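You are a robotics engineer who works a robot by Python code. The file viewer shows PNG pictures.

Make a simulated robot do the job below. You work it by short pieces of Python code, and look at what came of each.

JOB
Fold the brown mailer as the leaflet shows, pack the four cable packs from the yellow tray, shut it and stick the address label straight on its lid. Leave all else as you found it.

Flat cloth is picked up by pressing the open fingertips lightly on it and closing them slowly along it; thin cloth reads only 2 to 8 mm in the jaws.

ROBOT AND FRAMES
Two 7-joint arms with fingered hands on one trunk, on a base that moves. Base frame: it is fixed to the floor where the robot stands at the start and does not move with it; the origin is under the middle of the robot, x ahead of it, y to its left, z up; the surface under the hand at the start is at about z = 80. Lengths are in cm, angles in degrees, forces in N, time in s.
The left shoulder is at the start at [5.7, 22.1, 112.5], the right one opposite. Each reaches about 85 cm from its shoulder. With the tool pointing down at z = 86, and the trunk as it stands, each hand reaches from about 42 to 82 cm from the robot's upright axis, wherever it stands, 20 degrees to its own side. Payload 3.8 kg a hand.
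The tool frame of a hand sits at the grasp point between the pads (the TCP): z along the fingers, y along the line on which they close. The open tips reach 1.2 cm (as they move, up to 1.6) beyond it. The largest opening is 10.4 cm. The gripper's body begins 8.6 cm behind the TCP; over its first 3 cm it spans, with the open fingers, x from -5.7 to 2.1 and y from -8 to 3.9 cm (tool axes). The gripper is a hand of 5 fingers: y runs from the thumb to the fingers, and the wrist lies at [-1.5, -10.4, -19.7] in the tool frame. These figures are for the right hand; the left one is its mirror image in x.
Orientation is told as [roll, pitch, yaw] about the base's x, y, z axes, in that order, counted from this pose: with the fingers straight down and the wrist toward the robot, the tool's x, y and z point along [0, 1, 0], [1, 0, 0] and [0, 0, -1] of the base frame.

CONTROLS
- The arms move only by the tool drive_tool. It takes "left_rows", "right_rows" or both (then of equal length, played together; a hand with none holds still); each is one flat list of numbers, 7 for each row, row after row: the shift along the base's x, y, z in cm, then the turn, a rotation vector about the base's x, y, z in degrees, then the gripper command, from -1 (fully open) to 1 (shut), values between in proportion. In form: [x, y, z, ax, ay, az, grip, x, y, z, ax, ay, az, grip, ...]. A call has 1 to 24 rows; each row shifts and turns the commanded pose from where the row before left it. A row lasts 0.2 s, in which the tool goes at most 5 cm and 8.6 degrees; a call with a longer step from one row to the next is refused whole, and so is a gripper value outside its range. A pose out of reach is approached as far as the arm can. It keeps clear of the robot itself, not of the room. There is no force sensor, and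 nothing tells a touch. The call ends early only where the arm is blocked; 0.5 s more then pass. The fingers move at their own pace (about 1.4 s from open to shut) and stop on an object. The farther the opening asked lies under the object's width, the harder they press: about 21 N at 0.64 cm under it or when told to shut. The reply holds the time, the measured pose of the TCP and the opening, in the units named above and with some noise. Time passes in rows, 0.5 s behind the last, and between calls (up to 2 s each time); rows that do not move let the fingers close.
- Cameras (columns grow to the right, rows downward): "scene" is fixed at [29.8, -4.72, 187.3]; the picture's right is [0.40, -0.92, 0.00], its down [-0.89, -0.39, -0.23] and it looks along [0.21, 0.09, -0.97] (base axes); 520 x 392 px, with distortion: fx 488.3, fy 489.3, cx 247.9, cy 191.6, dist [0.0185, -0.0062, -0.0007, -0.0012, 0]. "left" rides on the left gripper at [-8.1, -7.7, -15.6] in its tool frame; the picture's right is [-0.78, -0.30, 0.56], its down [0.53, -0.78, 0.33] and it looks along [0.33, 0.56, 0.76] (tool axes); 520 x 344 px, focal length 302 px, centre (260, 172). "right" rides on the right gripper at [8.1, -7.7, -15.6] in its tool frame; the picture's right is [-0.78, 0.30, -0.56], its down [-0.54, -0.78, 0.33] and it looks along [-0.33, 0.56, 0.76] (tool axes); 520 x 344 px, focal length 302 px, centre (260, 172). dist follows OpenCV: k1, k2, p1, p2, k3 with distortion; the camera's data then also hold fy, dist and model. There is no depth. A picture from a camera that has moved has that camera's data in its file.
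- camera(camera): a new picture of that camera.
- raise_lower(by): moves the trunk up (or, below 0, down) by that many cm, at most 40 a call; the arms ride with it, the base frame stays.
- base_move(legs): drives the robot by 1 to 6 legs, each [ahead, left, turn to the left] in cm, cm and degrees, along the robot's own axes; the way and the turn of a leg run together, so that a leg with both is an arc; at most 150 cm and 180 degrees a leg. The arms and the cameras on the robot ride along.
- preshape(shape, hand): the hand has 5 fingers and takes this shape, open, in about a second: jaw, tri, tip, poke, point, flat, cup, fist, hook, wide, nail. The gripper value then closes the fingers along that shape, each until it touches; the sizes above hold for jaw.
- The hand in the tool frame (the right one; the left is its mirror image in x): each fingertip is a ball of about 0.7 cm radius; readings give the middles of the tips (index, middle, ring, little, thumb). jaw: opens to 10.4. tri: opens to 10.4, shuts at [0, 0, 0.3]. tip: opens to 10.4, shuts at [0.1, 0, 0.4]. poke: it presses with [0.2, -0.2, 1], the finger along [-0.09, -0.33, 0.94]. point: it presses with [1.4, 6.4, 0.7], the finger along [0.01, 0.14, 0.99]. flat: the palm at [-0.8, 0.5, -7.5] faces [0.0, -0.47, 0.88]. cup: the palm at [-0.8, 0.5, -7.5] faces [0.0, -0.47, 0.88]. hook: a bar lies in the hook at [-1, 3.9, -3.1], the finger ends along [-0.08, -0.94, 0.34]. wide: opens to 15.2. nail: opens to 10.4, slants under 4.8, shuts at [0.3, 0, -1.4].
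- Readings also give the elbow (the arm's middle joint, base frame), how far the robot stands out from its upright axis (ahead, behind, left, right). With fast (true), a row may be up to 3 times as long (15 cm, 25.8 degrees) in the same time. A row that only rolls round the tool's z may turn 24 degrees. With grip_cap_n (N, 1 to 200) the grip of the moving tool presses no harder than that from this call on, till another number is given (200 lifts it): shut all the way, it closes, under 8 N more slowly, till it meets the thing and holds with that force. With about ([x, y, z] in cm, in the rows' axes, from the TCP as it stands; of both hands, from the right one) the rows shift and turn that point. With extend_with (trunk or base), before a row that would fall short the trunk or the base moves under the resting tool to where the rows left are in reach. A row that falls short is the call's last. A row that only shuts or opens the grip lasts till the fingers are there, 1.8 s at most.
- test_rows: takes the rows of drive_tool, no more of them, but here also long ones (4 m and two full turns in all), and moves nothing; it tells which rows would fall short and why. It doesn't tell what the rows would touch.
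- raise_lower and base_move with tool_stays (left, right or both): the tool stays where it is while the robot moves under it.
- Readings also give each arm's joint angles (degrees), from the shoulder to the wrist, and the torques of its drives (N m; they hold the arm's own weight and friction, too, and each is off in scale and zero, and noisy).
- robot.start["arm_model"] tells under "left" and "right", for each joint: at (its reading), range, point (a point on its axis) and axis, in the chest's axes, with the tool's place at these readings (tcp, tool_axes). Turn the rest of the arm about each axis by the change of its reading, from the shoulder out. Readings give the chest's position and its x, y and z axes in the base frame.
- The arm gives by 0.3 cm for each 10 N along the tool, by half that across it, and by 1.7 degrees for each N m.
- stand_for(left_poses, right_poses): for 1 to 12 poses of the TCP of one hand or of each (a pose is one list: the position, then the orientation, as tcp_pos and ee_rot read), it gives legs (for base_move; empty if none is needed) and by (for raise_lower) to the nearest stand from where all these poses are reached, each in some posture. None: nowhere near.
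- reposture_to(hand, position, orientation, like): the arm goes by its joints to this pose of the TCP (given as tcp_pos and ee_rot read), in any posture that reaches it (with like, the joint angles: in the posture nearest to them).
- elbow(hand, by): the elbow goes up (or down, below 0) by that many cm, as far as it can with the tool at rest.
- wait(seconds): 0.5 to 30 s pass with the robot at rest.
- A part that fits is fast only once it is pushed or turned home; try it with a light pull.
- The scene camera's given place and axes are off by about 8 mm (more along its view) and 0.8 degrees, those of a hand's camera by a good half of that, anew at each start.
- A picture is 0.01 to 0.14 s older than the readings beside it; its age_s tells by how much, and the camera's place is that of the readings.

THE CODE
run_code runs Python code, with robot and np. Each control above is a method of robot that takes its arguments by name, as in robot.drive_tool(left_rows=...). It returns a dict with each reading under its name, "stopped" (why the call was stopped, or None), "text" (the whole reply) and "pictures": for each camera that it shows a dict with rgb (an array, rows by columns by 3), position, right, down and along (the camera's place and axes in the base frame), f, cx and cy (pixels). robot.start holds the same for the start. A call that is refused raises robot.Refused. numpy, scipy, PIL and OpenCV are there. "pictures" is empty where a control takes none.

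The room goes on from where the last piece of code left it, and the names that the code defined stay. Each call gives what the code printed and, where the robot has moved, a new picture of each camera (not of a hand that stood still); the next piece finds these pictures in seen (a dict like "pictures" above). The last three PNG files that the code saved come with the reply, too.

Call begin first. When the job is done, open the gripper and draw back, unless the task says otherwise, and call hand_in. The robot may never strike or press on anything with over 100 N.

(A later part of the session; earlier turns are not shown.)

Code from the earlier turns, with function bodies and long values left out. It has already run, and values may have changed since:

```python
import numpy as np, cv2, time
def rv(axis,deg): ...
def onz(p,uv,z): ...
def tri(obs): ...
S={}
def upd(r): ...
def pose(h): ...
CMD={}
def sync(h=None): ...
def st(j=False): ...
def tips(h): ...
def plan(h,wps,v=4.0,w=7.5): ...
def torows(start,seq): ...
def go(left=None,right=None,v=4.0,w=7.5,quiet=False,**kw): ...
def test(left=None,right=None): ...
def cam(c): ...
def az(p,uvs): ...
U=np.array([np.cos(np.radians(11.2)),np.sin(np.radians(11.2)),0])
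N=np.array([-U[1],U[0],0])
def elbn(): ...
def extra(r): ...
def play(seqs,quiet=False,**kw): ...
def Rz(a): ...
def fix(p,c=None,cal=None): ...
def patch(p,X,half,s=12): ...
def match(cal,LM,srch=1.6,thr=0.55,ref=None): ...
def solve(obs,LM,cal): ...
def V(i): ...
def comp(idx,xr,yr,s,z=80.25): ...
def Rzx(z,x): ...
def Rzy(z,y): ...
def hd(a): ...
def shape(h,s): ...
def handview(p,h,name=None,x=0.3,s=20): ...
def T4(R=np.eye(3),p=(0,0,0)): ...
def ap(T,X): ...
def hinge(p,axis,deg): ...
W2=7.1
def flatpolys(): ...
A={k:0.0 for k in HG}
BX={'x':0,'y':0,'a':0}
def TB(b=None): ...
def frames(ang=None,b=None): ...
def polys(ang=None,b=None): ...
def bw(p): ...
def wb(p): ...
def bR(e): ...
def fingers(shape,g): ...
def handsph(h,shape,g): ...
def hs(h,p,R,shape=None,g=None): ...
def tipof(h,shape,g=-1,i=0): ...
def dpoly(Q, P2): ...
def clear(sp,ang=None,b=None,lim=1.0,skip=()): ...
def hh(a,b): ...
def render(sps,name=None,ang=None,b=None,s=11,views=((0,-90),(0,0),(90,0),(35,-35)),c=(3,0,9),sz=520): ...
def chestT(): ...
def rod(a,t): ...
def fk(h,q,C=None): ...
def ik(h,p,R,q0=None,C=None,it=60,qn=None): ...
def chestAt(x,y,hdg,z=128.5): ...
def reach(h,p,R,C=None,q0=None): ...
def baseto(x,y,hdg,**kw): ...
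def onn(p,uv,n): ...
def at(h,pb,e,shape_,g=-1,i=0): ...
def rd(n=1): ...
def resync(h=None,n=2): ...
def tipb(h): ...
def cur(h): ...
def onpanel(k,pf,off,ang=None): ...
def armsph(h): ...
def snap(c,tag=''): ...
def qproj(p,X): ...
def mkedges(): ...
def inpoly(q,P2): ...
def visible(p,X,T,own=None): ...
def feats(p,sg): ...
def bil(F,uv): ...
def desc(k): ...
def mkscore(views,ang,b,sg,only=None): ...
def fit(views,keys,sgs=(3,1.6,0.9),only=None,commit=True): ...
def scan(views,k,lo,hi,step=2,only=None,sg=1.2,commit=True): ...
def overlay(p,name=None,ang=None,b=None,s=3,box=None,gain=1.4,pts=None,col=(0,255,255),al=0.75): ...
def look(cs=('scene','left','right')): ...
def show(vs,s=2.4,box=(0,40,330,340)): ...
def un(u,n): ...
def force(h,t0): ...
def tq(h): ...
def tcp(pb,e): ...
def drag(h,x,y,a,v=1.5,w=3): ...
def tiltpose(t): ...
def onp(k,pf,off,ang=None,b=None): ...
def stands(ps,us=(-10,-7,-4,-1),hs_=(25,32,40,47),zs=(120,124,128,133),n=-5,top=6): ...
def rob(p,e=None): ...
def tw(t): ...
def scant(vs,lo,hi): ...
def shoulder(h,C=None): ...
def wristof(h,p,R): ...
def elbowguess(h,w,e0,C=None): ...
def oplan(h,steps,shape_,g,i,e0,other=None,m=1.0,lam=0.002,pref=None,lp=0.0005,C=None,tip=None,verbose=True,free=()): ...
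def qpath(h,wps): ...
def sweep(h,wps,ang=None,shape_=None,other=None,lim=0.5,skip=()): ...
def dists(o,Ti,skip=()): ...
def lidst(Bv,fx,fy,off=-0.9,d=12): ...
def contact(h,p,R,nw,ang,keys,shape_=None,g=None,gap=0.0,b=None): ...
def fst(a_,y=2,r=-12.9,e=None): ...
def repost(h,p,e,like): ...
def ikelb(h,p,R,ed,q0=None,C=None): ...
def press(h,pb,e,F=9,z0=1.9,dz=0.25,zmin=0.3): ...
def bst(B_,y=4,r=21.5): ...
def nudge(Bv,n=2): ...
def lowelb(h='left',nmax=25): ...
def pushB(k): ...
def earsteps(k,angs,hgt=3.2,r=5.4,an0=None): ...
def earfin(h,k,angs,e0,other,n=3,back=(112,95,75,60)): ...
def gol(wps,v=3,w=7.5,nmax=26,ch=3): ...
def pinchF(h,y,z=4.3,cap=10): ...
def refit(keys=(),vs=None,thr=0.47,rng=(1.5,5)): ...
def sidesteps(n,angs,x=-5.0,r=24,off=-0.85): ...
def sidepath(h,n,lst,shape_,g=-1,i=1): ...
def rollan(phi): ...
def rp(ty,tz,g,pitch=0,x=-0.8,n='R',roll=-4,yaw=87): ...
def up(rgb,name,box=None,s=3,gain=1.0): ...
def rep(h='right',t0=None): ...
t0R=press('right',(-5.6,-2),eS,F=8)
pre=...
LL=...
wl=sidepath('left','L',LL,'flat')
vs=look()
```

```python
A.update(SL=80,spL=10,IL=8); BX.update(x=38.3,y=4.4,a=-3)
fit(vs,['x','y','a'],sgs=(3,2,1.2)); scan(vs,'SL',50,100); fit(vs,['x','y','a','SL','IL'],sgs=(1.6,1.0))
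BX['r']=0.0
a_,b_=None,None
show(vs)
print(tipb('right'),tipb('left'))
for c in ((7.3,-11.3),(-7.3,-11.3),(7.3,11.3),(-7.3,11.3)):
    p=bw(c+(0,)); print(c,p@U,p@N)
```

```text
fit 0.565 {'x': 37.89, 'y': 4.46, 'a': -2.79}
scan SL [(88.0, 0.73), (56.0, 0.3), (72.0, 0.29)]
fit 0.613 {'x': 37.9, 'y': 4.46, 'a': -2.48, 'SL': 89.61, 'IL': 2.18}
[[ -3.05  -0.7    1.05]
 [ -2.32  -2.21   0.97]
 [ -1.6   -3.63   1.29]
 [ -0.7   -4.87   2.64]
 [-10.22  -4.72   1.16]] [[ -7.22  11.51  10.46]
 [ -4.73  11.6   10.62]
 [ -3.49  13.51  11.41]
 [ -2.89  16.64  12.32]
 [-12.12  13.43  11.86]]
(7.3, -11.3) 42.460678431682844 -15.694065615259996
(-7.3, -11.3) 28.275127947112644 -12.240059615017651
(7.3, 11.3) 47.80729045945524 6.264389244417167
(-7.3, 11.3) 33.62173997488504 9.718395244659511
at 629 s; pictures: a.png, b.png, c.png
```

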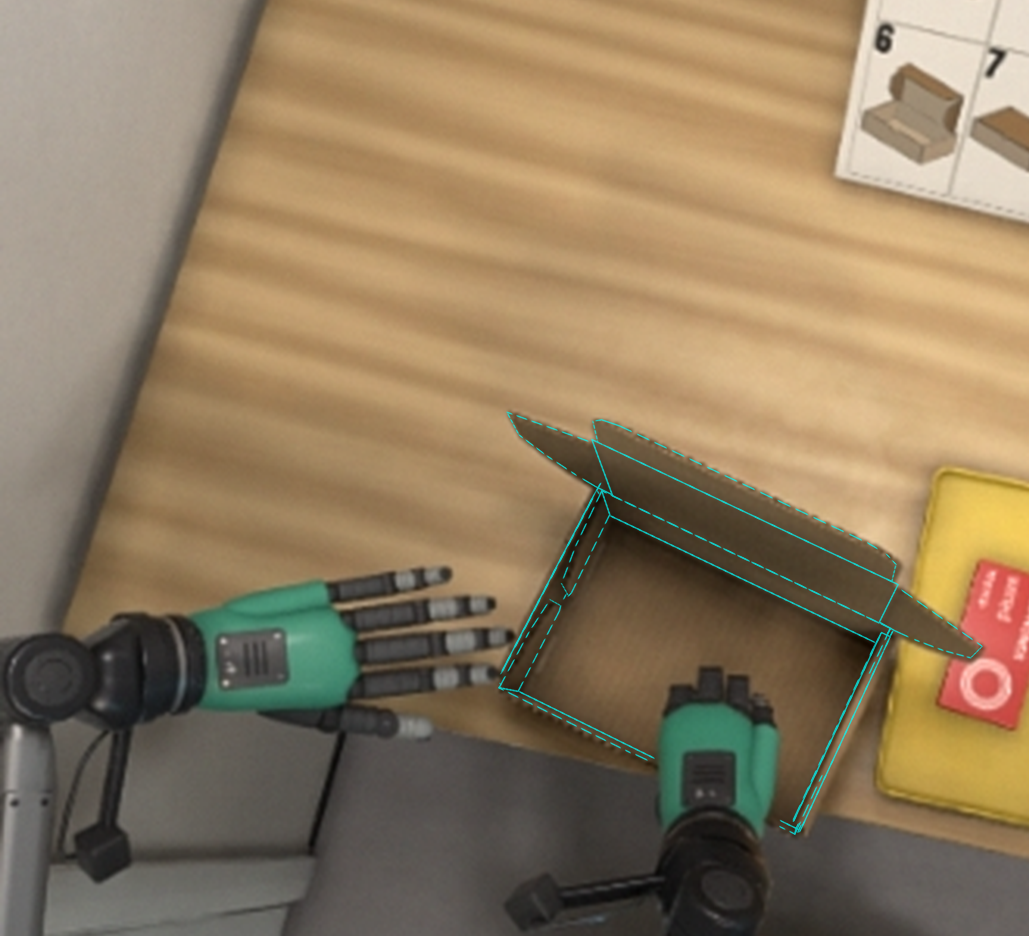

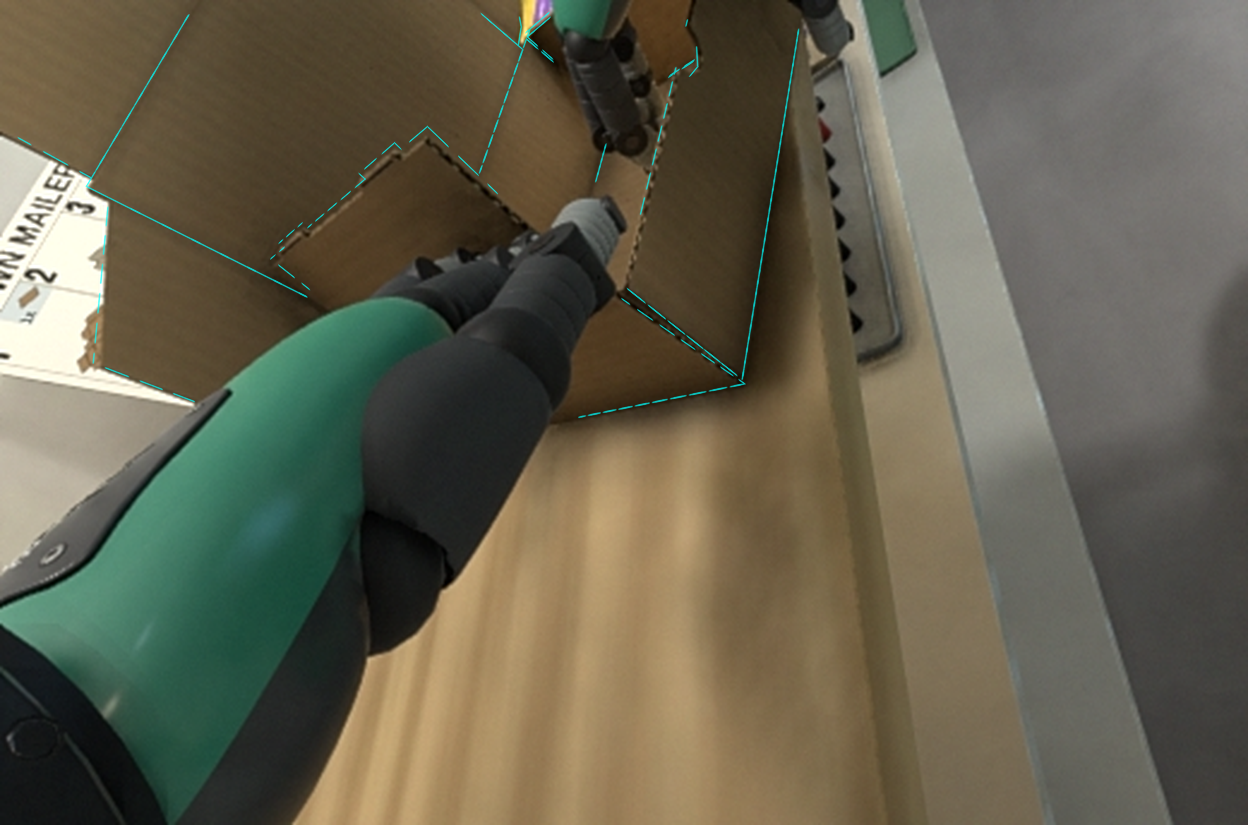

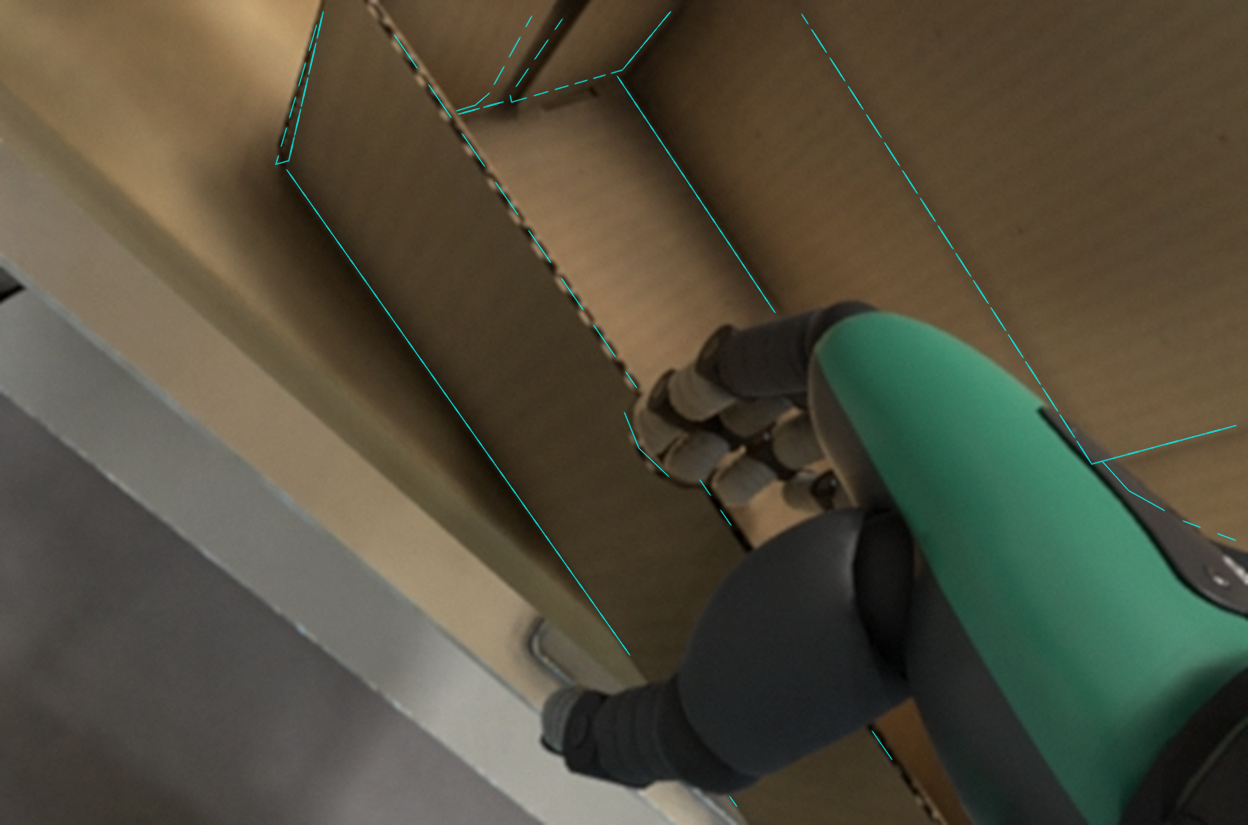

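```python
p,R=CMD['left']; Rb=bR(np.eye(3)) if False else rv([0,0,1],BX['a'])
w=[(p+Rb@np.array([-2,2,-0.5]),R),(p+Rb@np.array([-7,4,-1]),rv([0,0,1],12)@R),(p+Rb@np.array([-10,4,3]),rv([0,0,1],25)@R)]
for q,R_ in w:
    w_=wristof('left',q,R_); print('wrist u,n,z',np.r_[w_@U,w_@N,w_[2]].round(1))
gol(w,v=1.5,w=5)
A.update(SL=55,spL=2,IL=2)
vs=look(); scan(vs,'SL',30,90); vs=refit(['SL','IL'],vs); show(vs)
```

```text
wrist u,n,z [ 26.1  34.  104.2]
wrist u,n,z [ 19.2  35.8 103.7]
wrist u,n,z [ 13.9  34.5 107.7]
left at [-20.45  23.87   9.83] err [-0.05 -0.03 -0.19] elbn 22.5 max 24.2
scan SL [(60.0, 0.56), (90.0, 0.5), (82.0, 0.42)]
fit 0.576 {'x': 37.91, 'y': 4.46, 'a': -2.36, 'SL': 58.84, 'IL': 2.72}
u 38.1 n -3.0 a -2.4 score 0.58
at 633 s; pictures: scene, left, a.png, b.png, c.png
```

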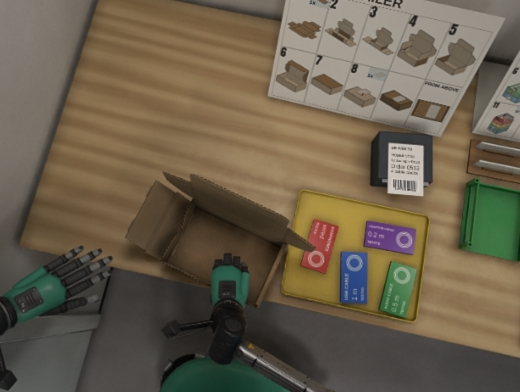

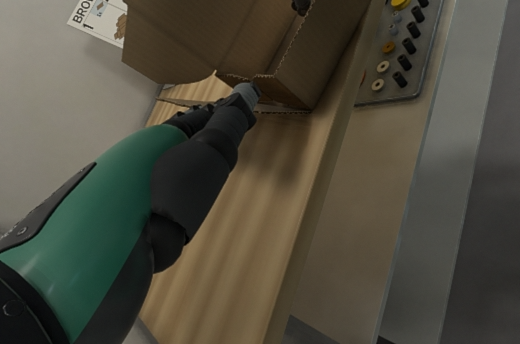

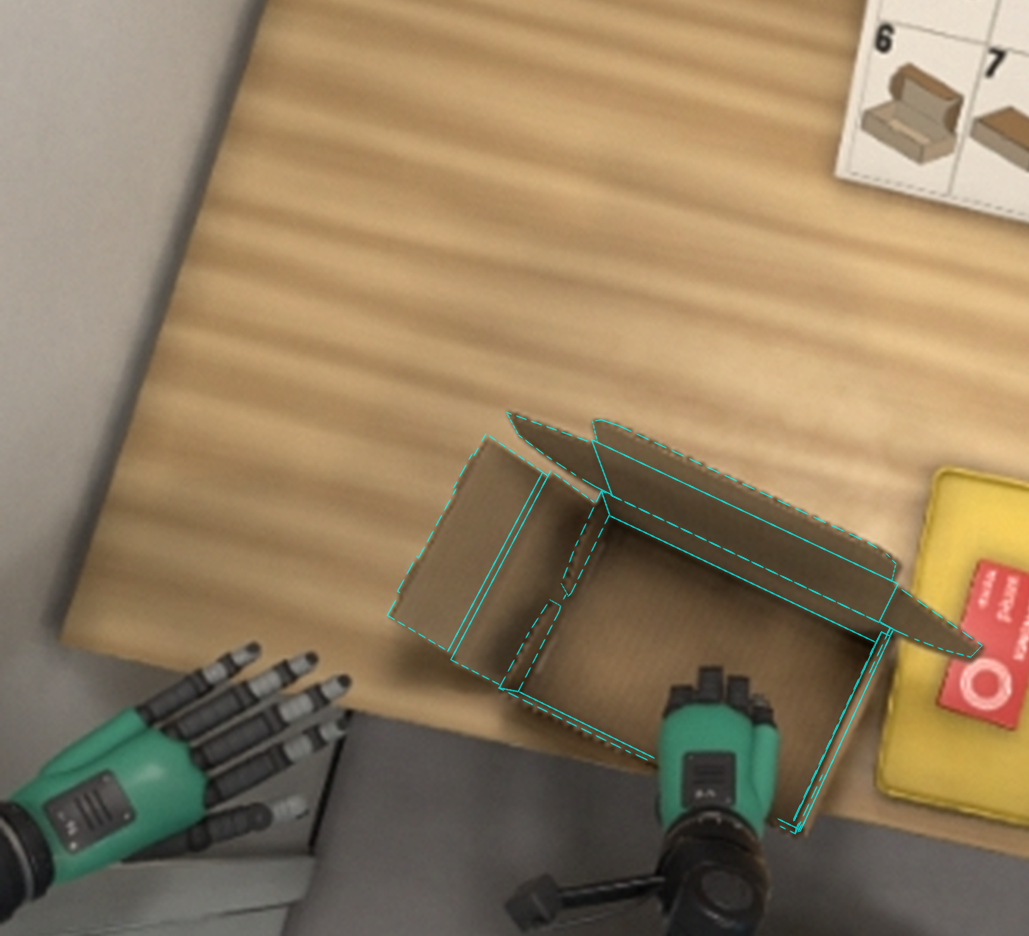

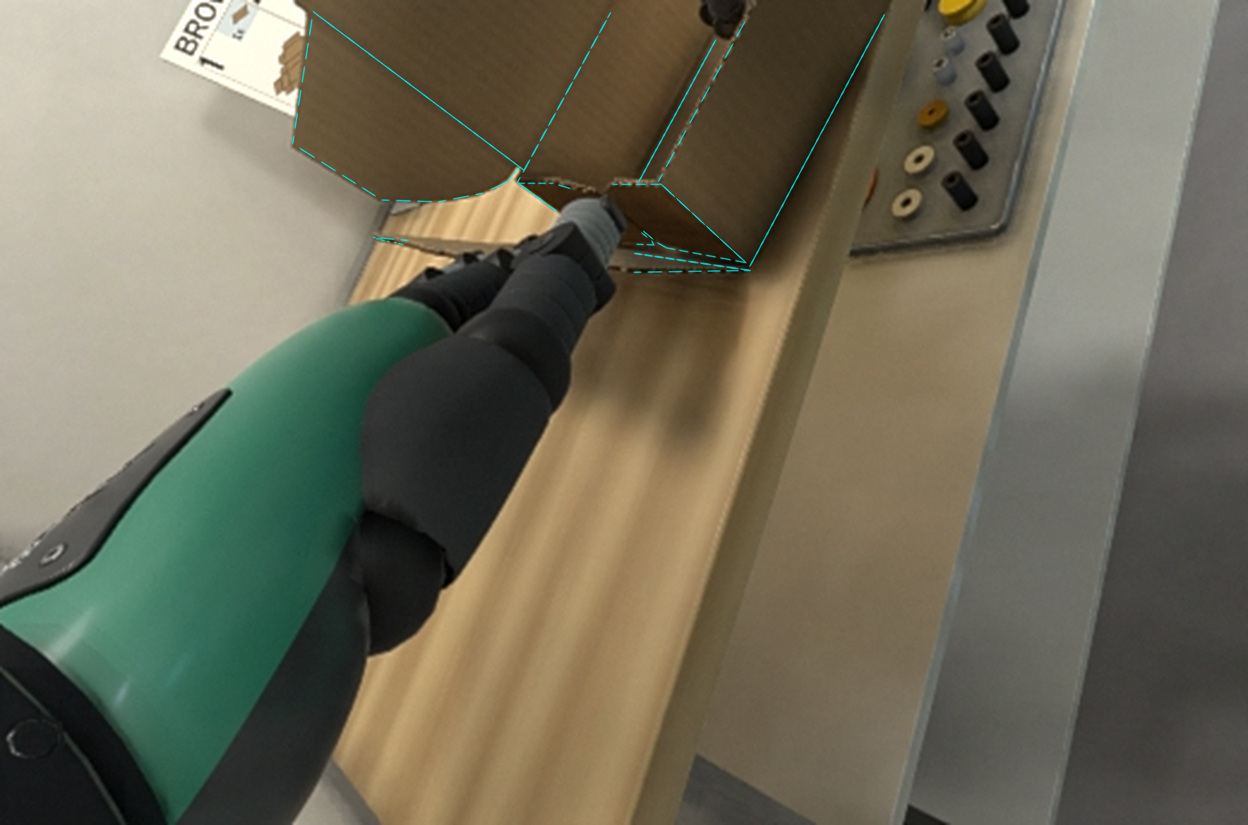

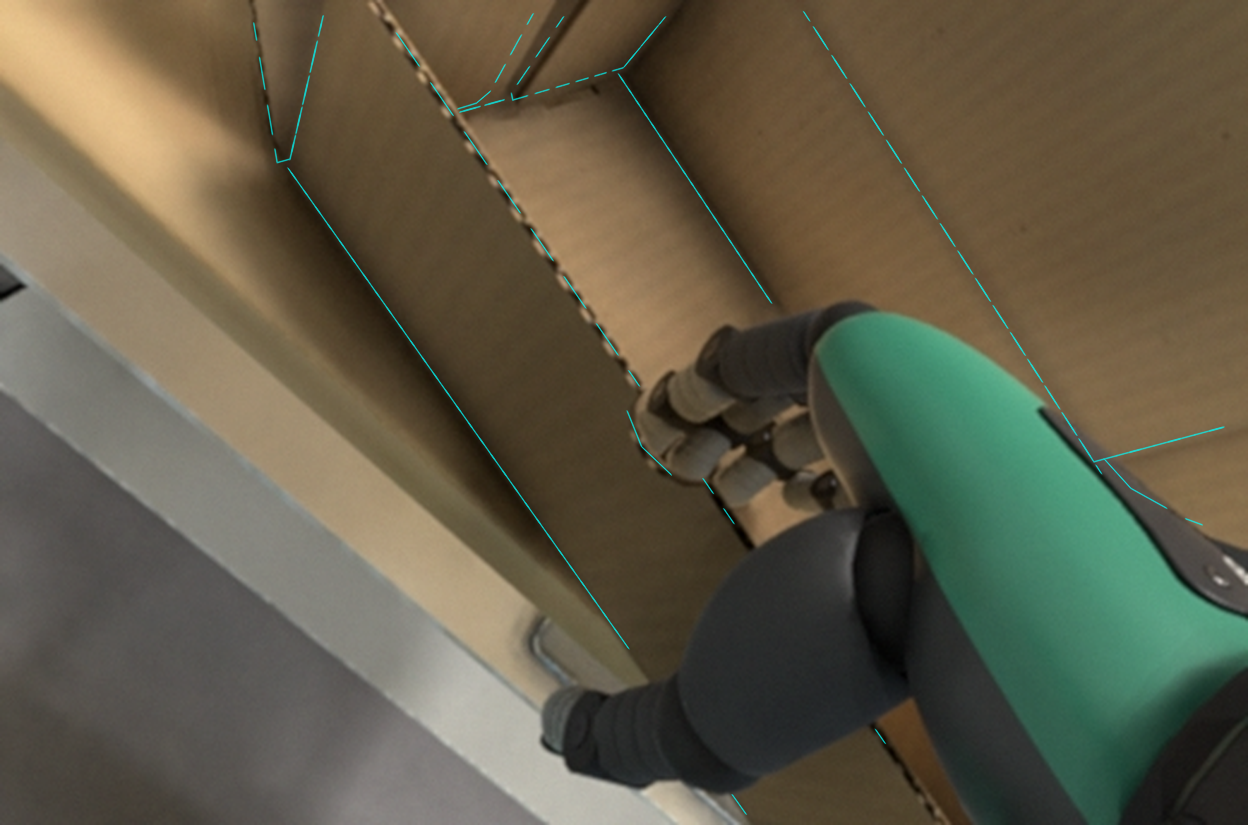

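```python
def pinchF2(h,y,z=4.3,cap=12):
    pb=onp('F',(-W2-z,y),0); e=(0,A['F']-90,-5.8 if h=='left' else 5.8)
    return tcp(pb,e)
p,R=CMD['right']; tgt=pinchF2('right',-3.0)
w=[(p+np.array([0,0,2.0]),R),tgt]
sweep('right',w)
go(right=w,v=1.5,w=5)
go(right=(None,None,0.6),quiet=True); go(right=(None,None,1),grip_cap_n=15); print(S['right_fingertips'])
c=un(40,0); drag('right',c[0],c[1],12)
c=un(42.5,-0.5); drag('right',c[0],c[1],38)
vs=refit(['SL'],rng=(2,10)); show(vs)
```

```text
sweep right {'base': ('middle3', 0.13, 0), 'table': ('middle3', 0.41, 0)}
right at [30.56  1.99 84.78] [0.5, -4.0, 3.5] err [0.14 0.22 0.27] [ 0.52 -0.3   0.09] gap 6.8 
right at [30.55  1.99 84.74] [0.5, -3.9, 3.7] err [0.13 0.22 0.23] [ 0.51 -0.2   0.29] gap 0.0 
[[0.43, 0.52, 0.39], [-1.12, 0.35, 0.34], [-2.8, 0.23, 0.06], [-4.19, 0.19, -1.16], [0.14, -0.78, 0.26]]
right at [32.74  3.39 84.71] [0.1, -4.0, 17.6] err [0.09 0.09 0.2 ] [ 0.19 -0.28 -0.19] gap 0.0 
right at [37.81  1.06 84.67] [-0.1, -3.9, 43.9] err [-0.01  0.2   0.16] [ 0.09 -0.23  0.09] gap 0.0 
fit 0.580 {'x': 43.17, 'y': 6.76, 'a': 27.88, 'SL': 91.76}
u 43.7 n -1.8 a 27.9 score 0.58
at 641 s; pictures: scene, right, a.png, b.png, c.png
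```

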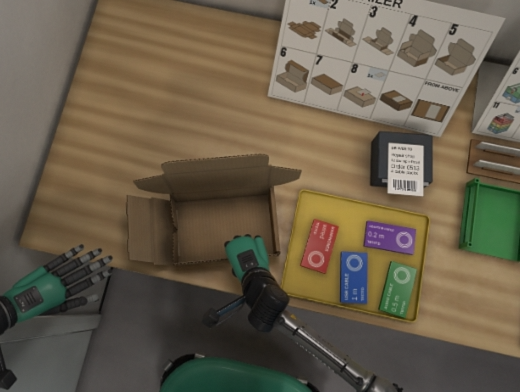

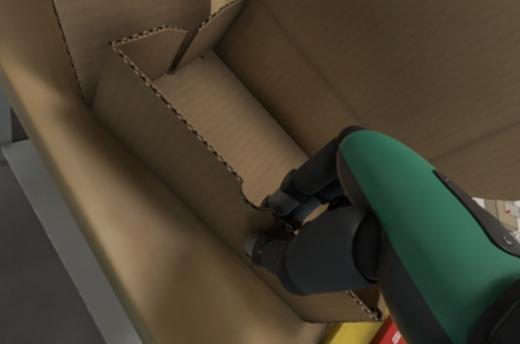

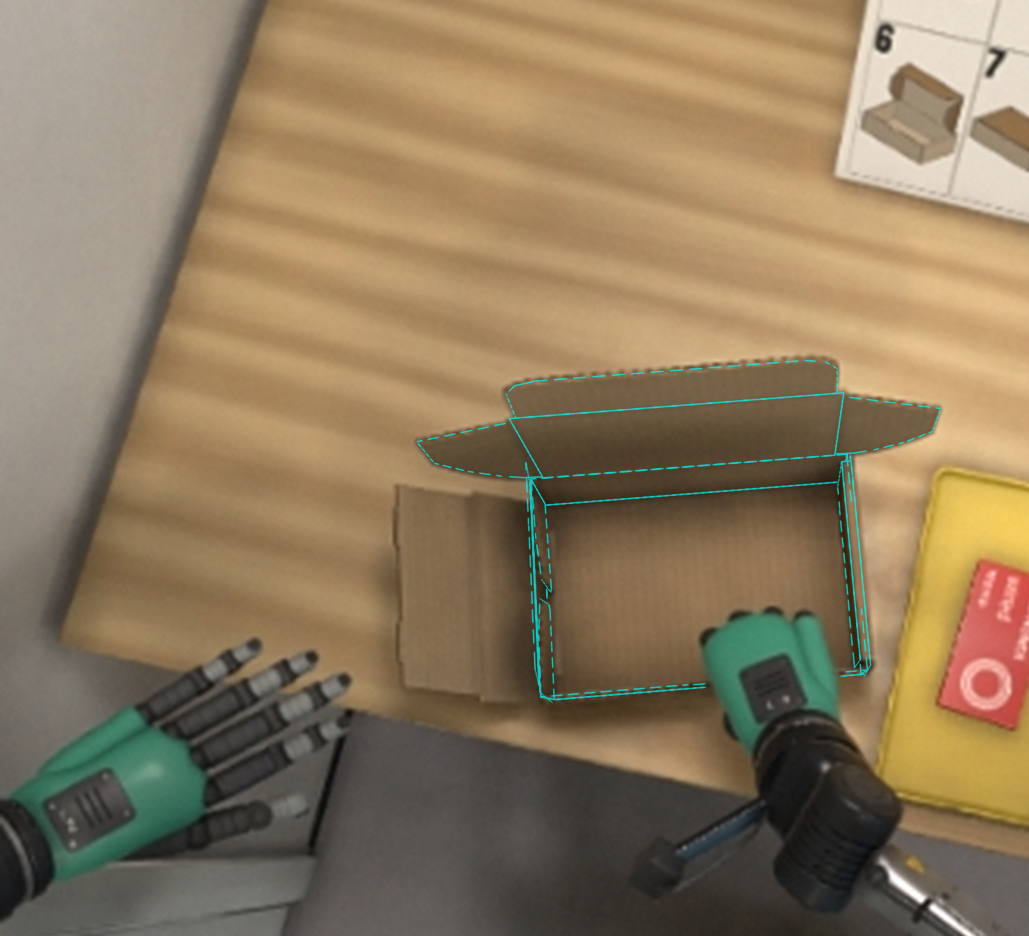

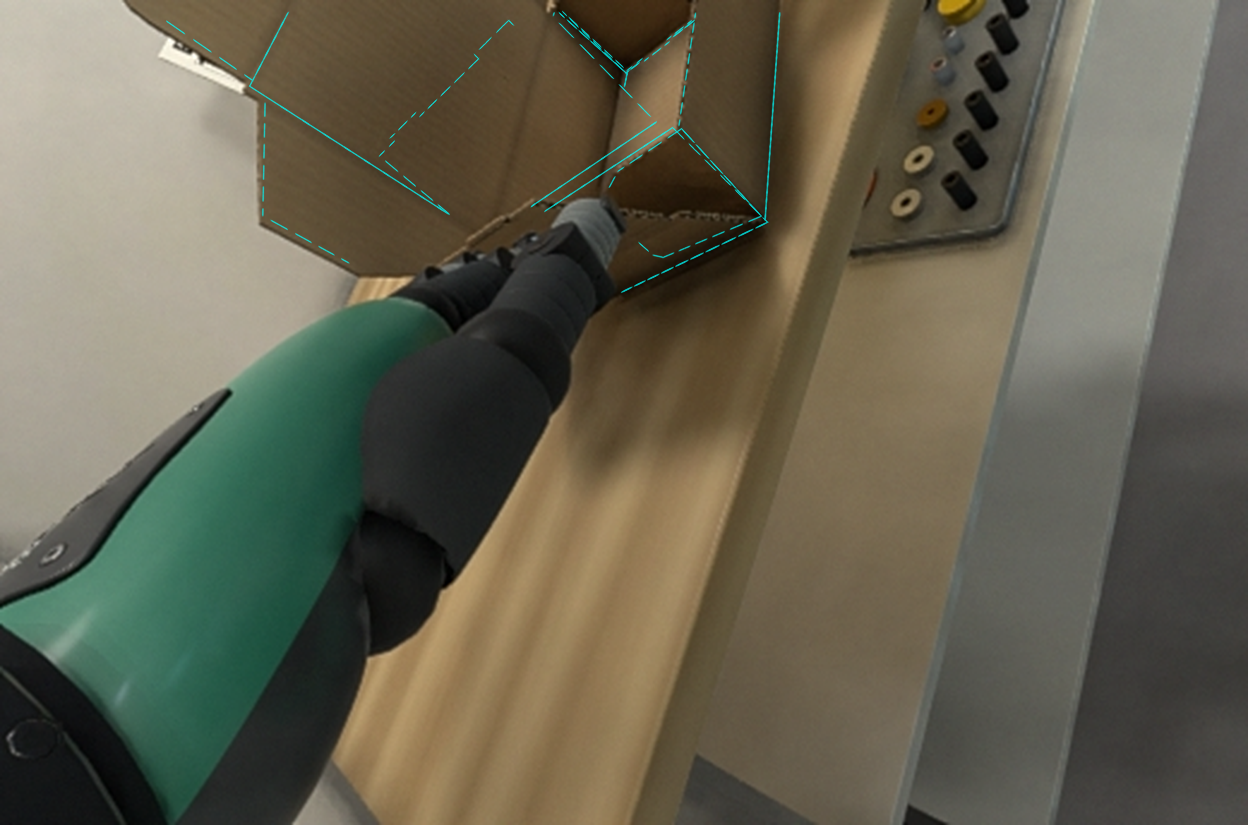

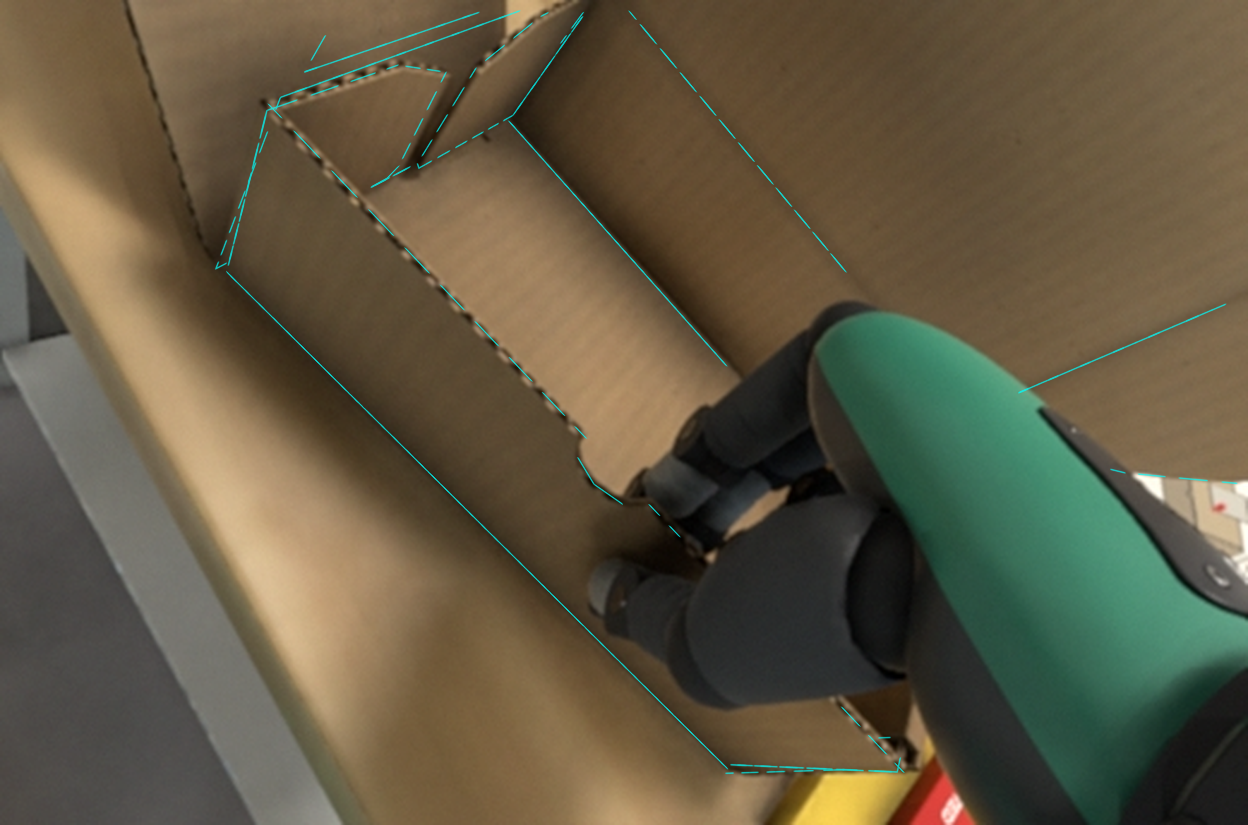

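```python
A.update(SL=59,spL=2,IL=2)
c=un(43.3,1.0); drag('right',c[0],c[1],35)
go(right=(None,None,-0.3),grip_cap_n=200,quiet=True)
vs=refit([],rng=(2,8)); scan(vs,'SL',40,80); fit(vs,['SL','IL','F','B','dL','dR'],sgs=(1.5,1))
eS=(0,2,8)
w=[tcp((-5.7,-2,3),eS)]; sweep('right',w); go(right=w,v=2,w=5)
t0R=press('right',(-5.6,-2),eS,F=9)
oR=armsph('right')
LL=[((57,2,2),0.3,23,(4,-40,-86)),((68,6,5),0.3,23,(4,-40,-86)),((80,8,6),0.3,23,(4,-40,-86)),((89,8,6),0.3,23,(4,-40,-86))]+[(rollan(ph),0.3,r,(4,pt,-86)) for ph,r,pt in ((30,23.3,-38),(48,23.6,-34),(66,23.9,-28),(84,24.1,-20))]
wl=sidepath('left','L',LL,'jaw',0)
for p,R in wl: 
    w_=wristof('left',p,R); print('wrist u,n,z',np.r_[w_@U,w_@N,w_[2]].round(1),reach('left',p,R))
```

```text
right at [37.65  3.12 84.75] [-0.2, -3.6, 50.7] err [-0.06  0.25  0.24] [-0.18 -0.11 -0.23] gap 0.0 
fit 0.591 {'x': 41.1, 'y': 10.18, 'a': 43.22}
u 42.3 n 2.0 a 43.2 score 0.59
scan SL [(58.0, 0.54), (42.0, 0.45), (80.0, 0.43)]
fit 0.612 {'SL': 56.3, 'IL': 3.84, 'F': 84.42, 'B': 87.66, 'dL': 0.91, 'dR': 4.96}
sweep right {}
right at [38.35  5.02 83.17] [0.2, 2.1, 51.3] err [0.03 0.2  0.09] [0.05 0.22 0.07] gap 6.78 
press right z 0.65 [ 0.91 -1.54 13.12] tips z [0.96 0.95 1.33 2.67 1.16]
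[57, 2, 2] ('IL', 'middle2', np.float64(-0.95), array([ 0. , 26.2])) {'wall': ('wrist', 1.97)} oth 16.84 d 52
[68, 6, 5] ('IL', 'middle2', np.float64(-0.3), array([ 0.2, 24.6])) {} oth 14.36 d 51
[80, 8, 6] ('IL', 'index3', np.float64(-0.15), array([-1.4, 22.9])) {} oth 11.97 d 50
[89, 8, 6] ('IL', 'index3', np.float64(-0.15), array([-1.4, 22.9])) {} oth 10.17 d 50
[89.5, 16.5, 13.5] ('IL', 'index3', np.float64(-0.15), array([-1.4, 23.3])) {} oth 8.78 d 49
[89.5, 26.400000000000002, 21.599999999999998] ('IL', 'index3', np.float64(-0.15), array([-1.4, 23.6])) {} oth 7.22 d 49
[89.5, 36.300000000000004, 29.699999999999996] ('IL', 'index3', np.float64(-0.15), array([-1.4, 24. ])) {} oth 5.72 d 48
[89.5, 46.2, 37.8] ('IL', 'index3', np.float64(-0.1), array([-1.4, 24.2])) {'SL': ('thumb3', 0.02), 'spL': ('thumb3', 0.13)} oth 4.58 d 48
wrist u,n,z [18.  36.5 96. ] e 0.0 q [ -2.  23.  28.  76. 100. -80. -96.] elb [-13.  17. 102.] n 19
wrist u,n,z [19.5 34.  97.8] e 0.0 q [ -2.  22.  26.  82.  98. -77. -92.] elb [-13.  17. 102.] n 19
wrist u,n,z [21.  31.7 98.6] e 0.0 q [ -1.  20.  24.  84.  96. -74. -89.] elb [-12.  16. 101.] n 18
wrist u,n,z [22.  30.1 98.8] e 0.0 q [ -0.  19.  22.  85.  95. -72. -88.] elb [-12.  16. 101.] n 18
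wrist u,n,z [22.9 28.6 99.7] e 0.0 q [  1.  19.  20.  87.  92. -70. -85.] elb [-11.  15. 101.] n 17
wrist u,n,z [ 24.1  26.9 100.9] e 0.0 q [  2.  20.  16.  89.  87. -68. -81.] elb [-11.  16. 101.] n 18
wrist u,n,z [ 25.4  24.8 102.2] e 0.0 q [  3.  22.  12.  90.  80. -67. -75.] elb [-10.  16. 101.] n 18
wrist u,n,z [ 27.   22.5 103.6] e 0.0 q [  5.  24.   7.  91.  72. -66. -67.] elb [ -9.  17. 102.] n 19
at 649 s; pictures: scene, right
```

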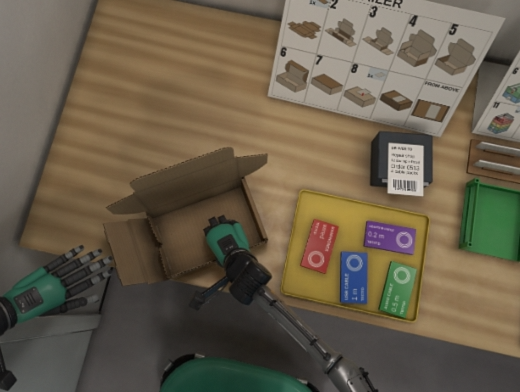

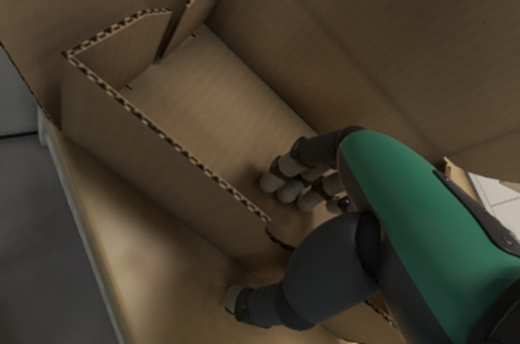

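```python
print(wb(CMD['left'][0]), clear(cur('left'),lim=6))
Rb=rv([0,0,1],BX['a']); nrm=-frames()['IL'][:3,2]
p0=(wl[0][0]+nrm*1.3,wl[0][1]); p1=(p0[0]+Rb@np.array([-13,0,0]),p0[1])
p,R=CMD['left']; pb=(p-U*3-N*1,R)
sweep('left',[pb]); gol([pb]); shape('left','jaw')
w=[p1+(0,),p0]
sweep('left',w,other=oR)
for p,R in [x[:2] for x in w]: 
    w_=wristof('left',p,R); print('wrist u,n,z',np.r_[w_@U,w_@N,w_[2]].round(1),reach('left',p,R))
```

```text
[-3.4  29.32 10.02] {'IL': ('middle3', 0.56), 'wall': ('wrist', 4.03)}
sweep left {}
left at [-6.51 30.24  9.84] err [-0.15  0.1  -0.18] elbn 21.0 max 21.0
sweep left {'wall': ('wrist', 1.0, 23)}
wrist u,n,z [ 6.3 30.6 95.4] e 0.0 q [-26.  10.  34. 101. 101. -79. -97.] elb [-24.   9. 102.] n 14
wrist u,n,z [17.3 37.5 95.4] e 0.0 q [ -3.  24.  29.  74. 101. -81. -98.] elb [-13.  18. 102.] n 20
at 651 s; pictures: scene, left
```

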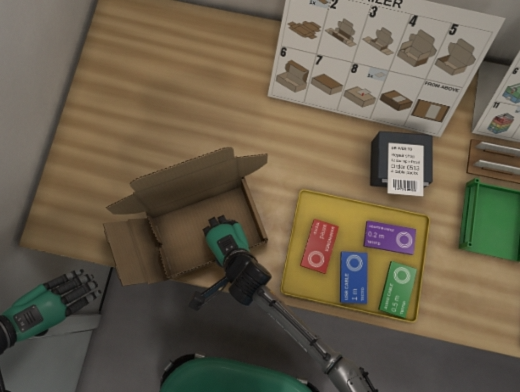

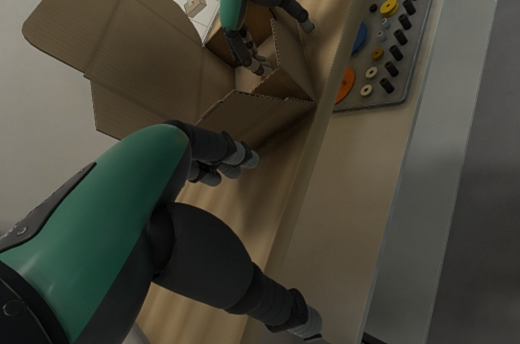

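```python
LL=[((57,2,2),0.3,23,(4,-40,-76)),((68,6,5),0.3,23,(4,-40,-82)),((80,8,6),0.3,23,(4,-40,-86)),((89,8,6),0.3,23,(4,-40,-86))]+[(rollan(ph),0.3,r,(4,pt,-86)) for ph,r,pt in ((30,23.3,-38),(48,23.6,-34),(66,23.9,-29),(84,24.1,-23))]
wl=sidepath('left','L',LL,'jaw',0)
p0=(wl[0][0]+nrm*1.3,wl[0][1]); p1=(p0[0]+Rb@np.array([-6,1.5,0]),p0[1])
w=[p1+(0,),p0]
r_=sweep('left',w,other=oR)
if not r_:
    gol(w,v=2,w=6); gol(wl[:4],v=1.2,w=4); A.update(SL=89,spL=8,IL=6)
    vs=refit(['IL']); show(vs); print(force('right',t0R),tipb('left'))
```

```text
[57, 2, 2] ('IL', 'index2', np.float64(-1.05), array([-1.8, 25.7])) {} oth 16.54 d 49
[68, 6, 5] ('IL', 'middle2', np.float64(-0.3), array([ 0.2, 24.6])) {} oth 14.21 d 49
[80, 8, 6] ('IL', 'index3', np.float64(-0.15), array([-1.4, 22.9])) {} oth 11.97 d 50
[89, 8, 6] ('IL', 'index3', np.float64(-0.15), array([-1.4, 22.9])) {} oth 10.17 d 50
[89.5, 16.5, 13.5] ('IL', 'index3', np.float64(-0.15), array([-1.4, 23.3])) {} oth 8.78 d 49
[89.5, 26.400000000000002, 21.599999999999998] ('IL', 'index3', np.float64(-0.15), array([-1.4, 23.6])) {} oth 7.22 d 49
[89.5, 36.300000000000004, 29.699999999999996] ('IL', 'index3', np.float64(-0.15), array([-1.4, 24. ])) {} oth 5.72 d 48
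[89.5, 46.2, 37.8] ('SL', 'thumb3', np.float64(-0.8), array([-1.2, 18.6])) {'SL': ('thumb3', -0.01), 'spL': ('thumb3', 0.02)} oth 4.78 d 48
sweep left {}
left at [-1.59 22.39  6.69] err [-0.01 -0.19 -0.13] elbn 17.6 max 17.8
left at [-1.09 14.01 10.35] err [-0.1  -0.    0.12] elbn 17.7 max 18.1
fit 0.579 {'x': 41.15, 'y': 10.21, 'a': 43.09, 'IL': 2.5}
u 42.3 n 2.0 a 43.1 score 0.58
[-0.93 -1.69 12.08] [[-1.51 11.28 12.02]
 [ 0.13 11.38 12.16]
 [ 1.67 11.73 12.65]
 [ 3.12 12.56 13.76]
 [-1.33 16.41  7.94]]
at 659 s; pictures: scene, left, a.png, b.png, c.png
```

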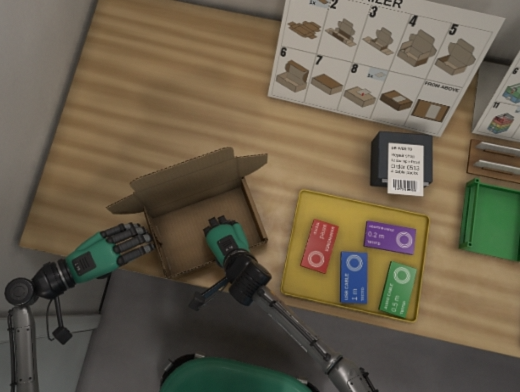

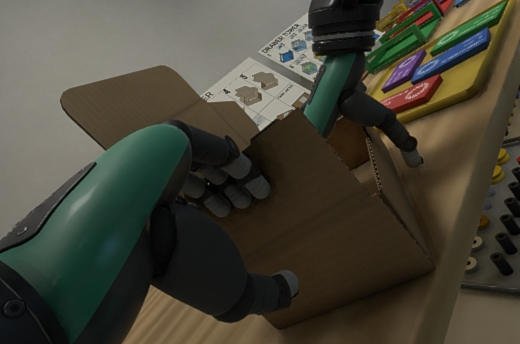

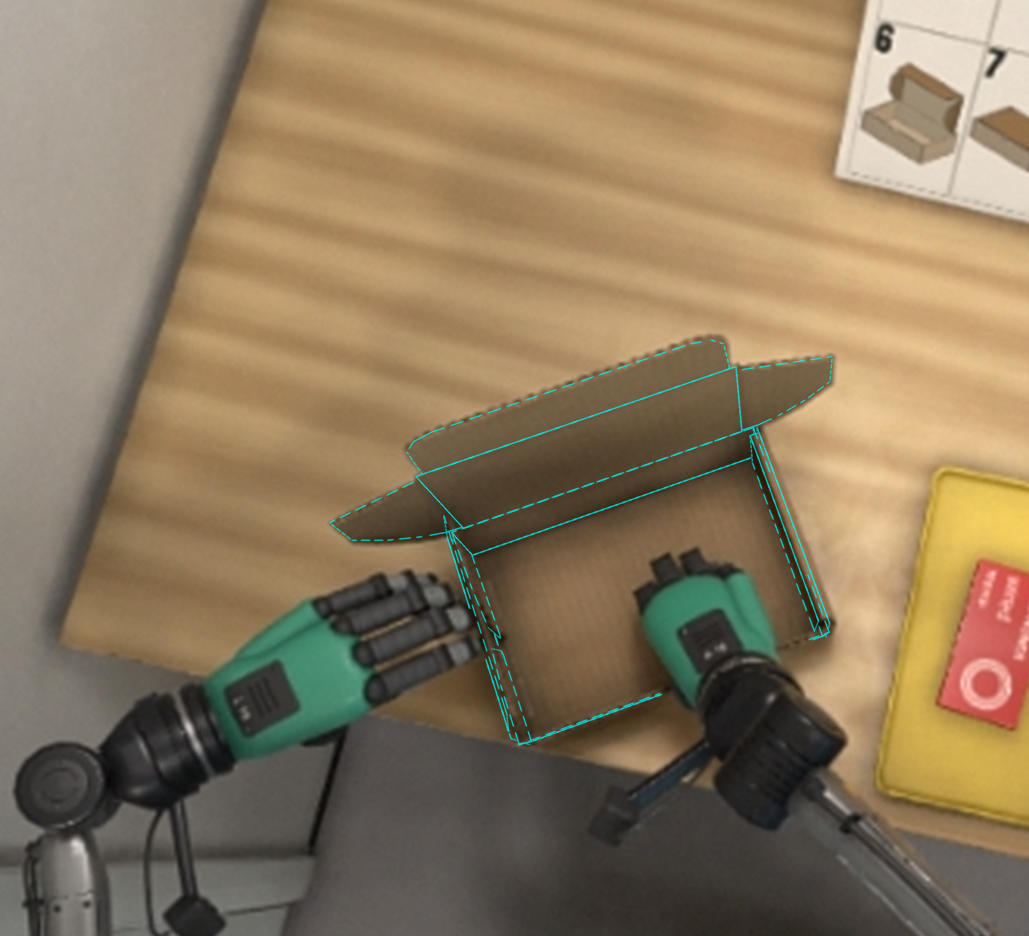

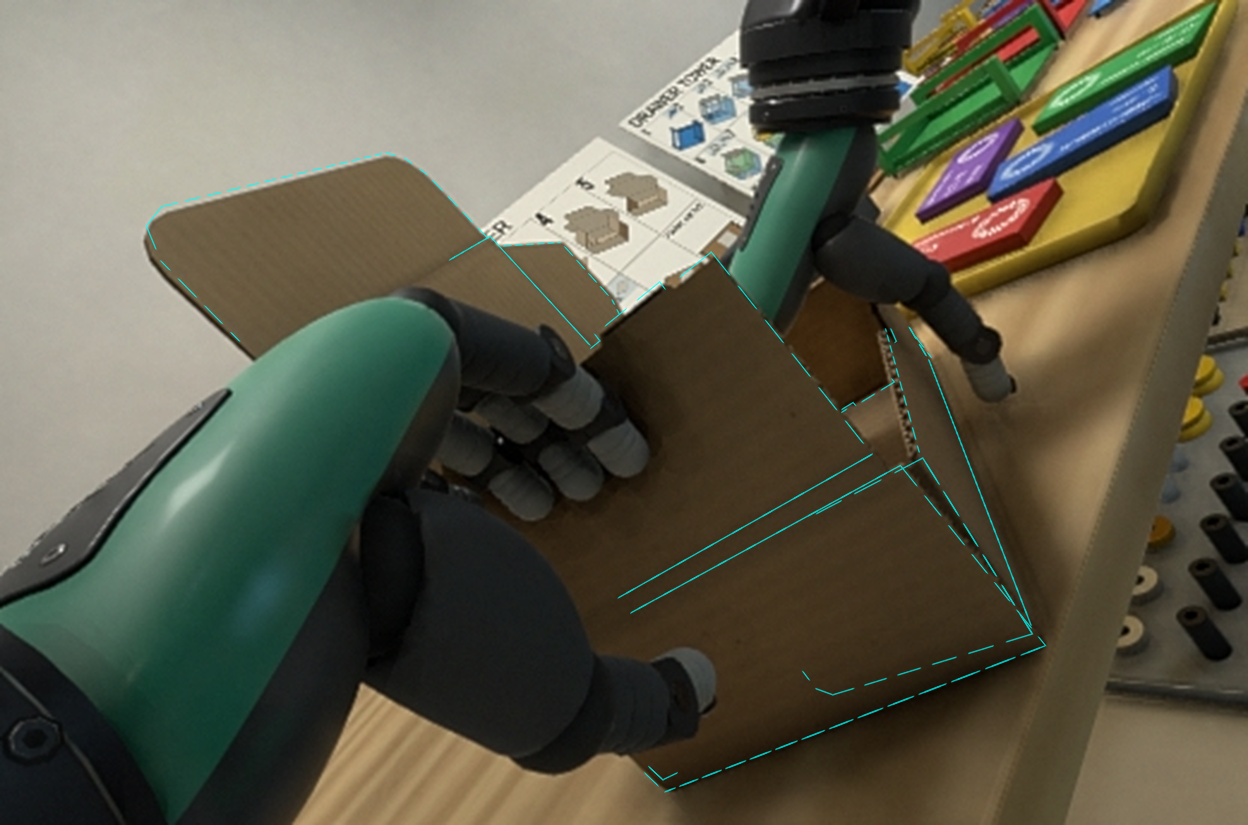

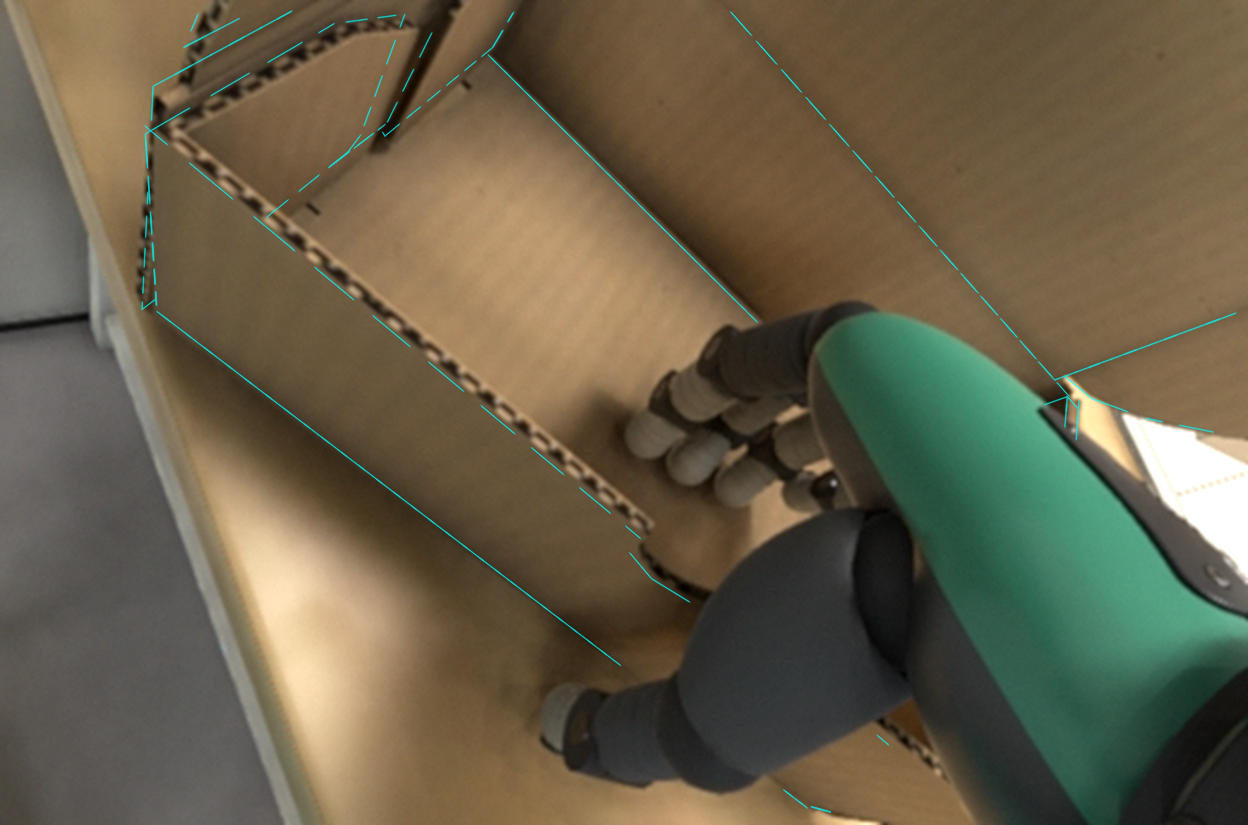

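```python
LL=[(rollan(ph),0.3,r,(4,pt,-86)) for ph,r,pt in ((30,23.3,-38),(48,23.6,-34),(66,23.9,-28),(84,24.1,-20))]
wl=sidepath('left','L',LL,'jaw',0)
for p,R in wl: print(wb(p+R@tipof('left','jaw',0,4)),wb(p+R@tipof('left','jaw',0,1)))
for a_ in ((12.5,8.7,0,-11),(12.2,8.1,0,-3),(12.15,7.0,0),(12.15,5.7,0)):
    p,R,g=rp(*a_,n='L'); print(a_,wb(p+R@tipof('left','jaw',0,1)),hh(hs('left',p,R,'jaw',g),oR))
gol(wl,v=1.0,w=4); A.update(zip(('SL','spL','IL'),rollan(84)))
vs=refit(['IL']); show(vs); print(force('right',t0R),tipb('left'))
```

```text
[89.5, 16.5, 13.5] ('IL', 'index3', np.float64(-0.15), array([-1.4, 23.3])) {} oth 8.8 d 49
[89.5, 26.400000000000002, 21.599999999999998] ('IL', 'index3', np.float64(-0.15), array([-1.4, 23.6])) {} oth 7.23 d 49
[89.5, 36.300000000000004, 29.699999999999996] ('IL', 'index3', np.float64(-0.15), array([-1.4, 24. ])) {} oth 5.74 d 48
[89.5, 46.2, 37.8] ('IL', 'index3', np.float64(-0.1), array([-1.4, 24.2])) {'SL': ('thumb3', 0.02), 'spL': ('thumb3', 0.13)} oth 4.6 d 48
[-1.17 15.06  8.16] [ 0.3   9.86 12.19]
[-1.19 13.78  8.13] [ 0.3   8.31 11.78]
[-1.22 12.72  7.8 ] [ 0.3   6.9  10.85]
[-1.24 12.09  7.19] [0.3  5.91 9.38]
(12.5, 8.7, 0, -11) [0.65 6.02 9.89] ('index2', 'palm', 4.72)
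(12.2, 8.1, 0, -3) [0.65 5.62 8.37] ('index2', 'palm', 3.71)
(12.15, 7.0, 0) [0.65 5.57 6.92] ('index1', 'index1', 3.08)
(12.15, 5.7, 0) [0.65 5.57 5.62] ('index1', 'index1', 2.91)
left at [-1.02  9.12  8.56] err [-0.06  0.1   0.  ] elbn 19.0 max 19.0
fit 0.592 {'x': 41.18, 'y': 10.19, 'a': 43.24, 'IL': 35.92}
u 42.4 n 2.0 a 43.2 score 0.59
[-0.48 -1.81 12.21] [[-1.39  5.91  9.3 ]
 [ 0.3   6.07  9.36]
 [ 1.85  6.23  9.91]
 [ 3.34  6.64 11.2 ]
 [-1.19 12.24  7.1 ]]
at 662 s; pictures: scene, left, a.png, b.png, c.png
```

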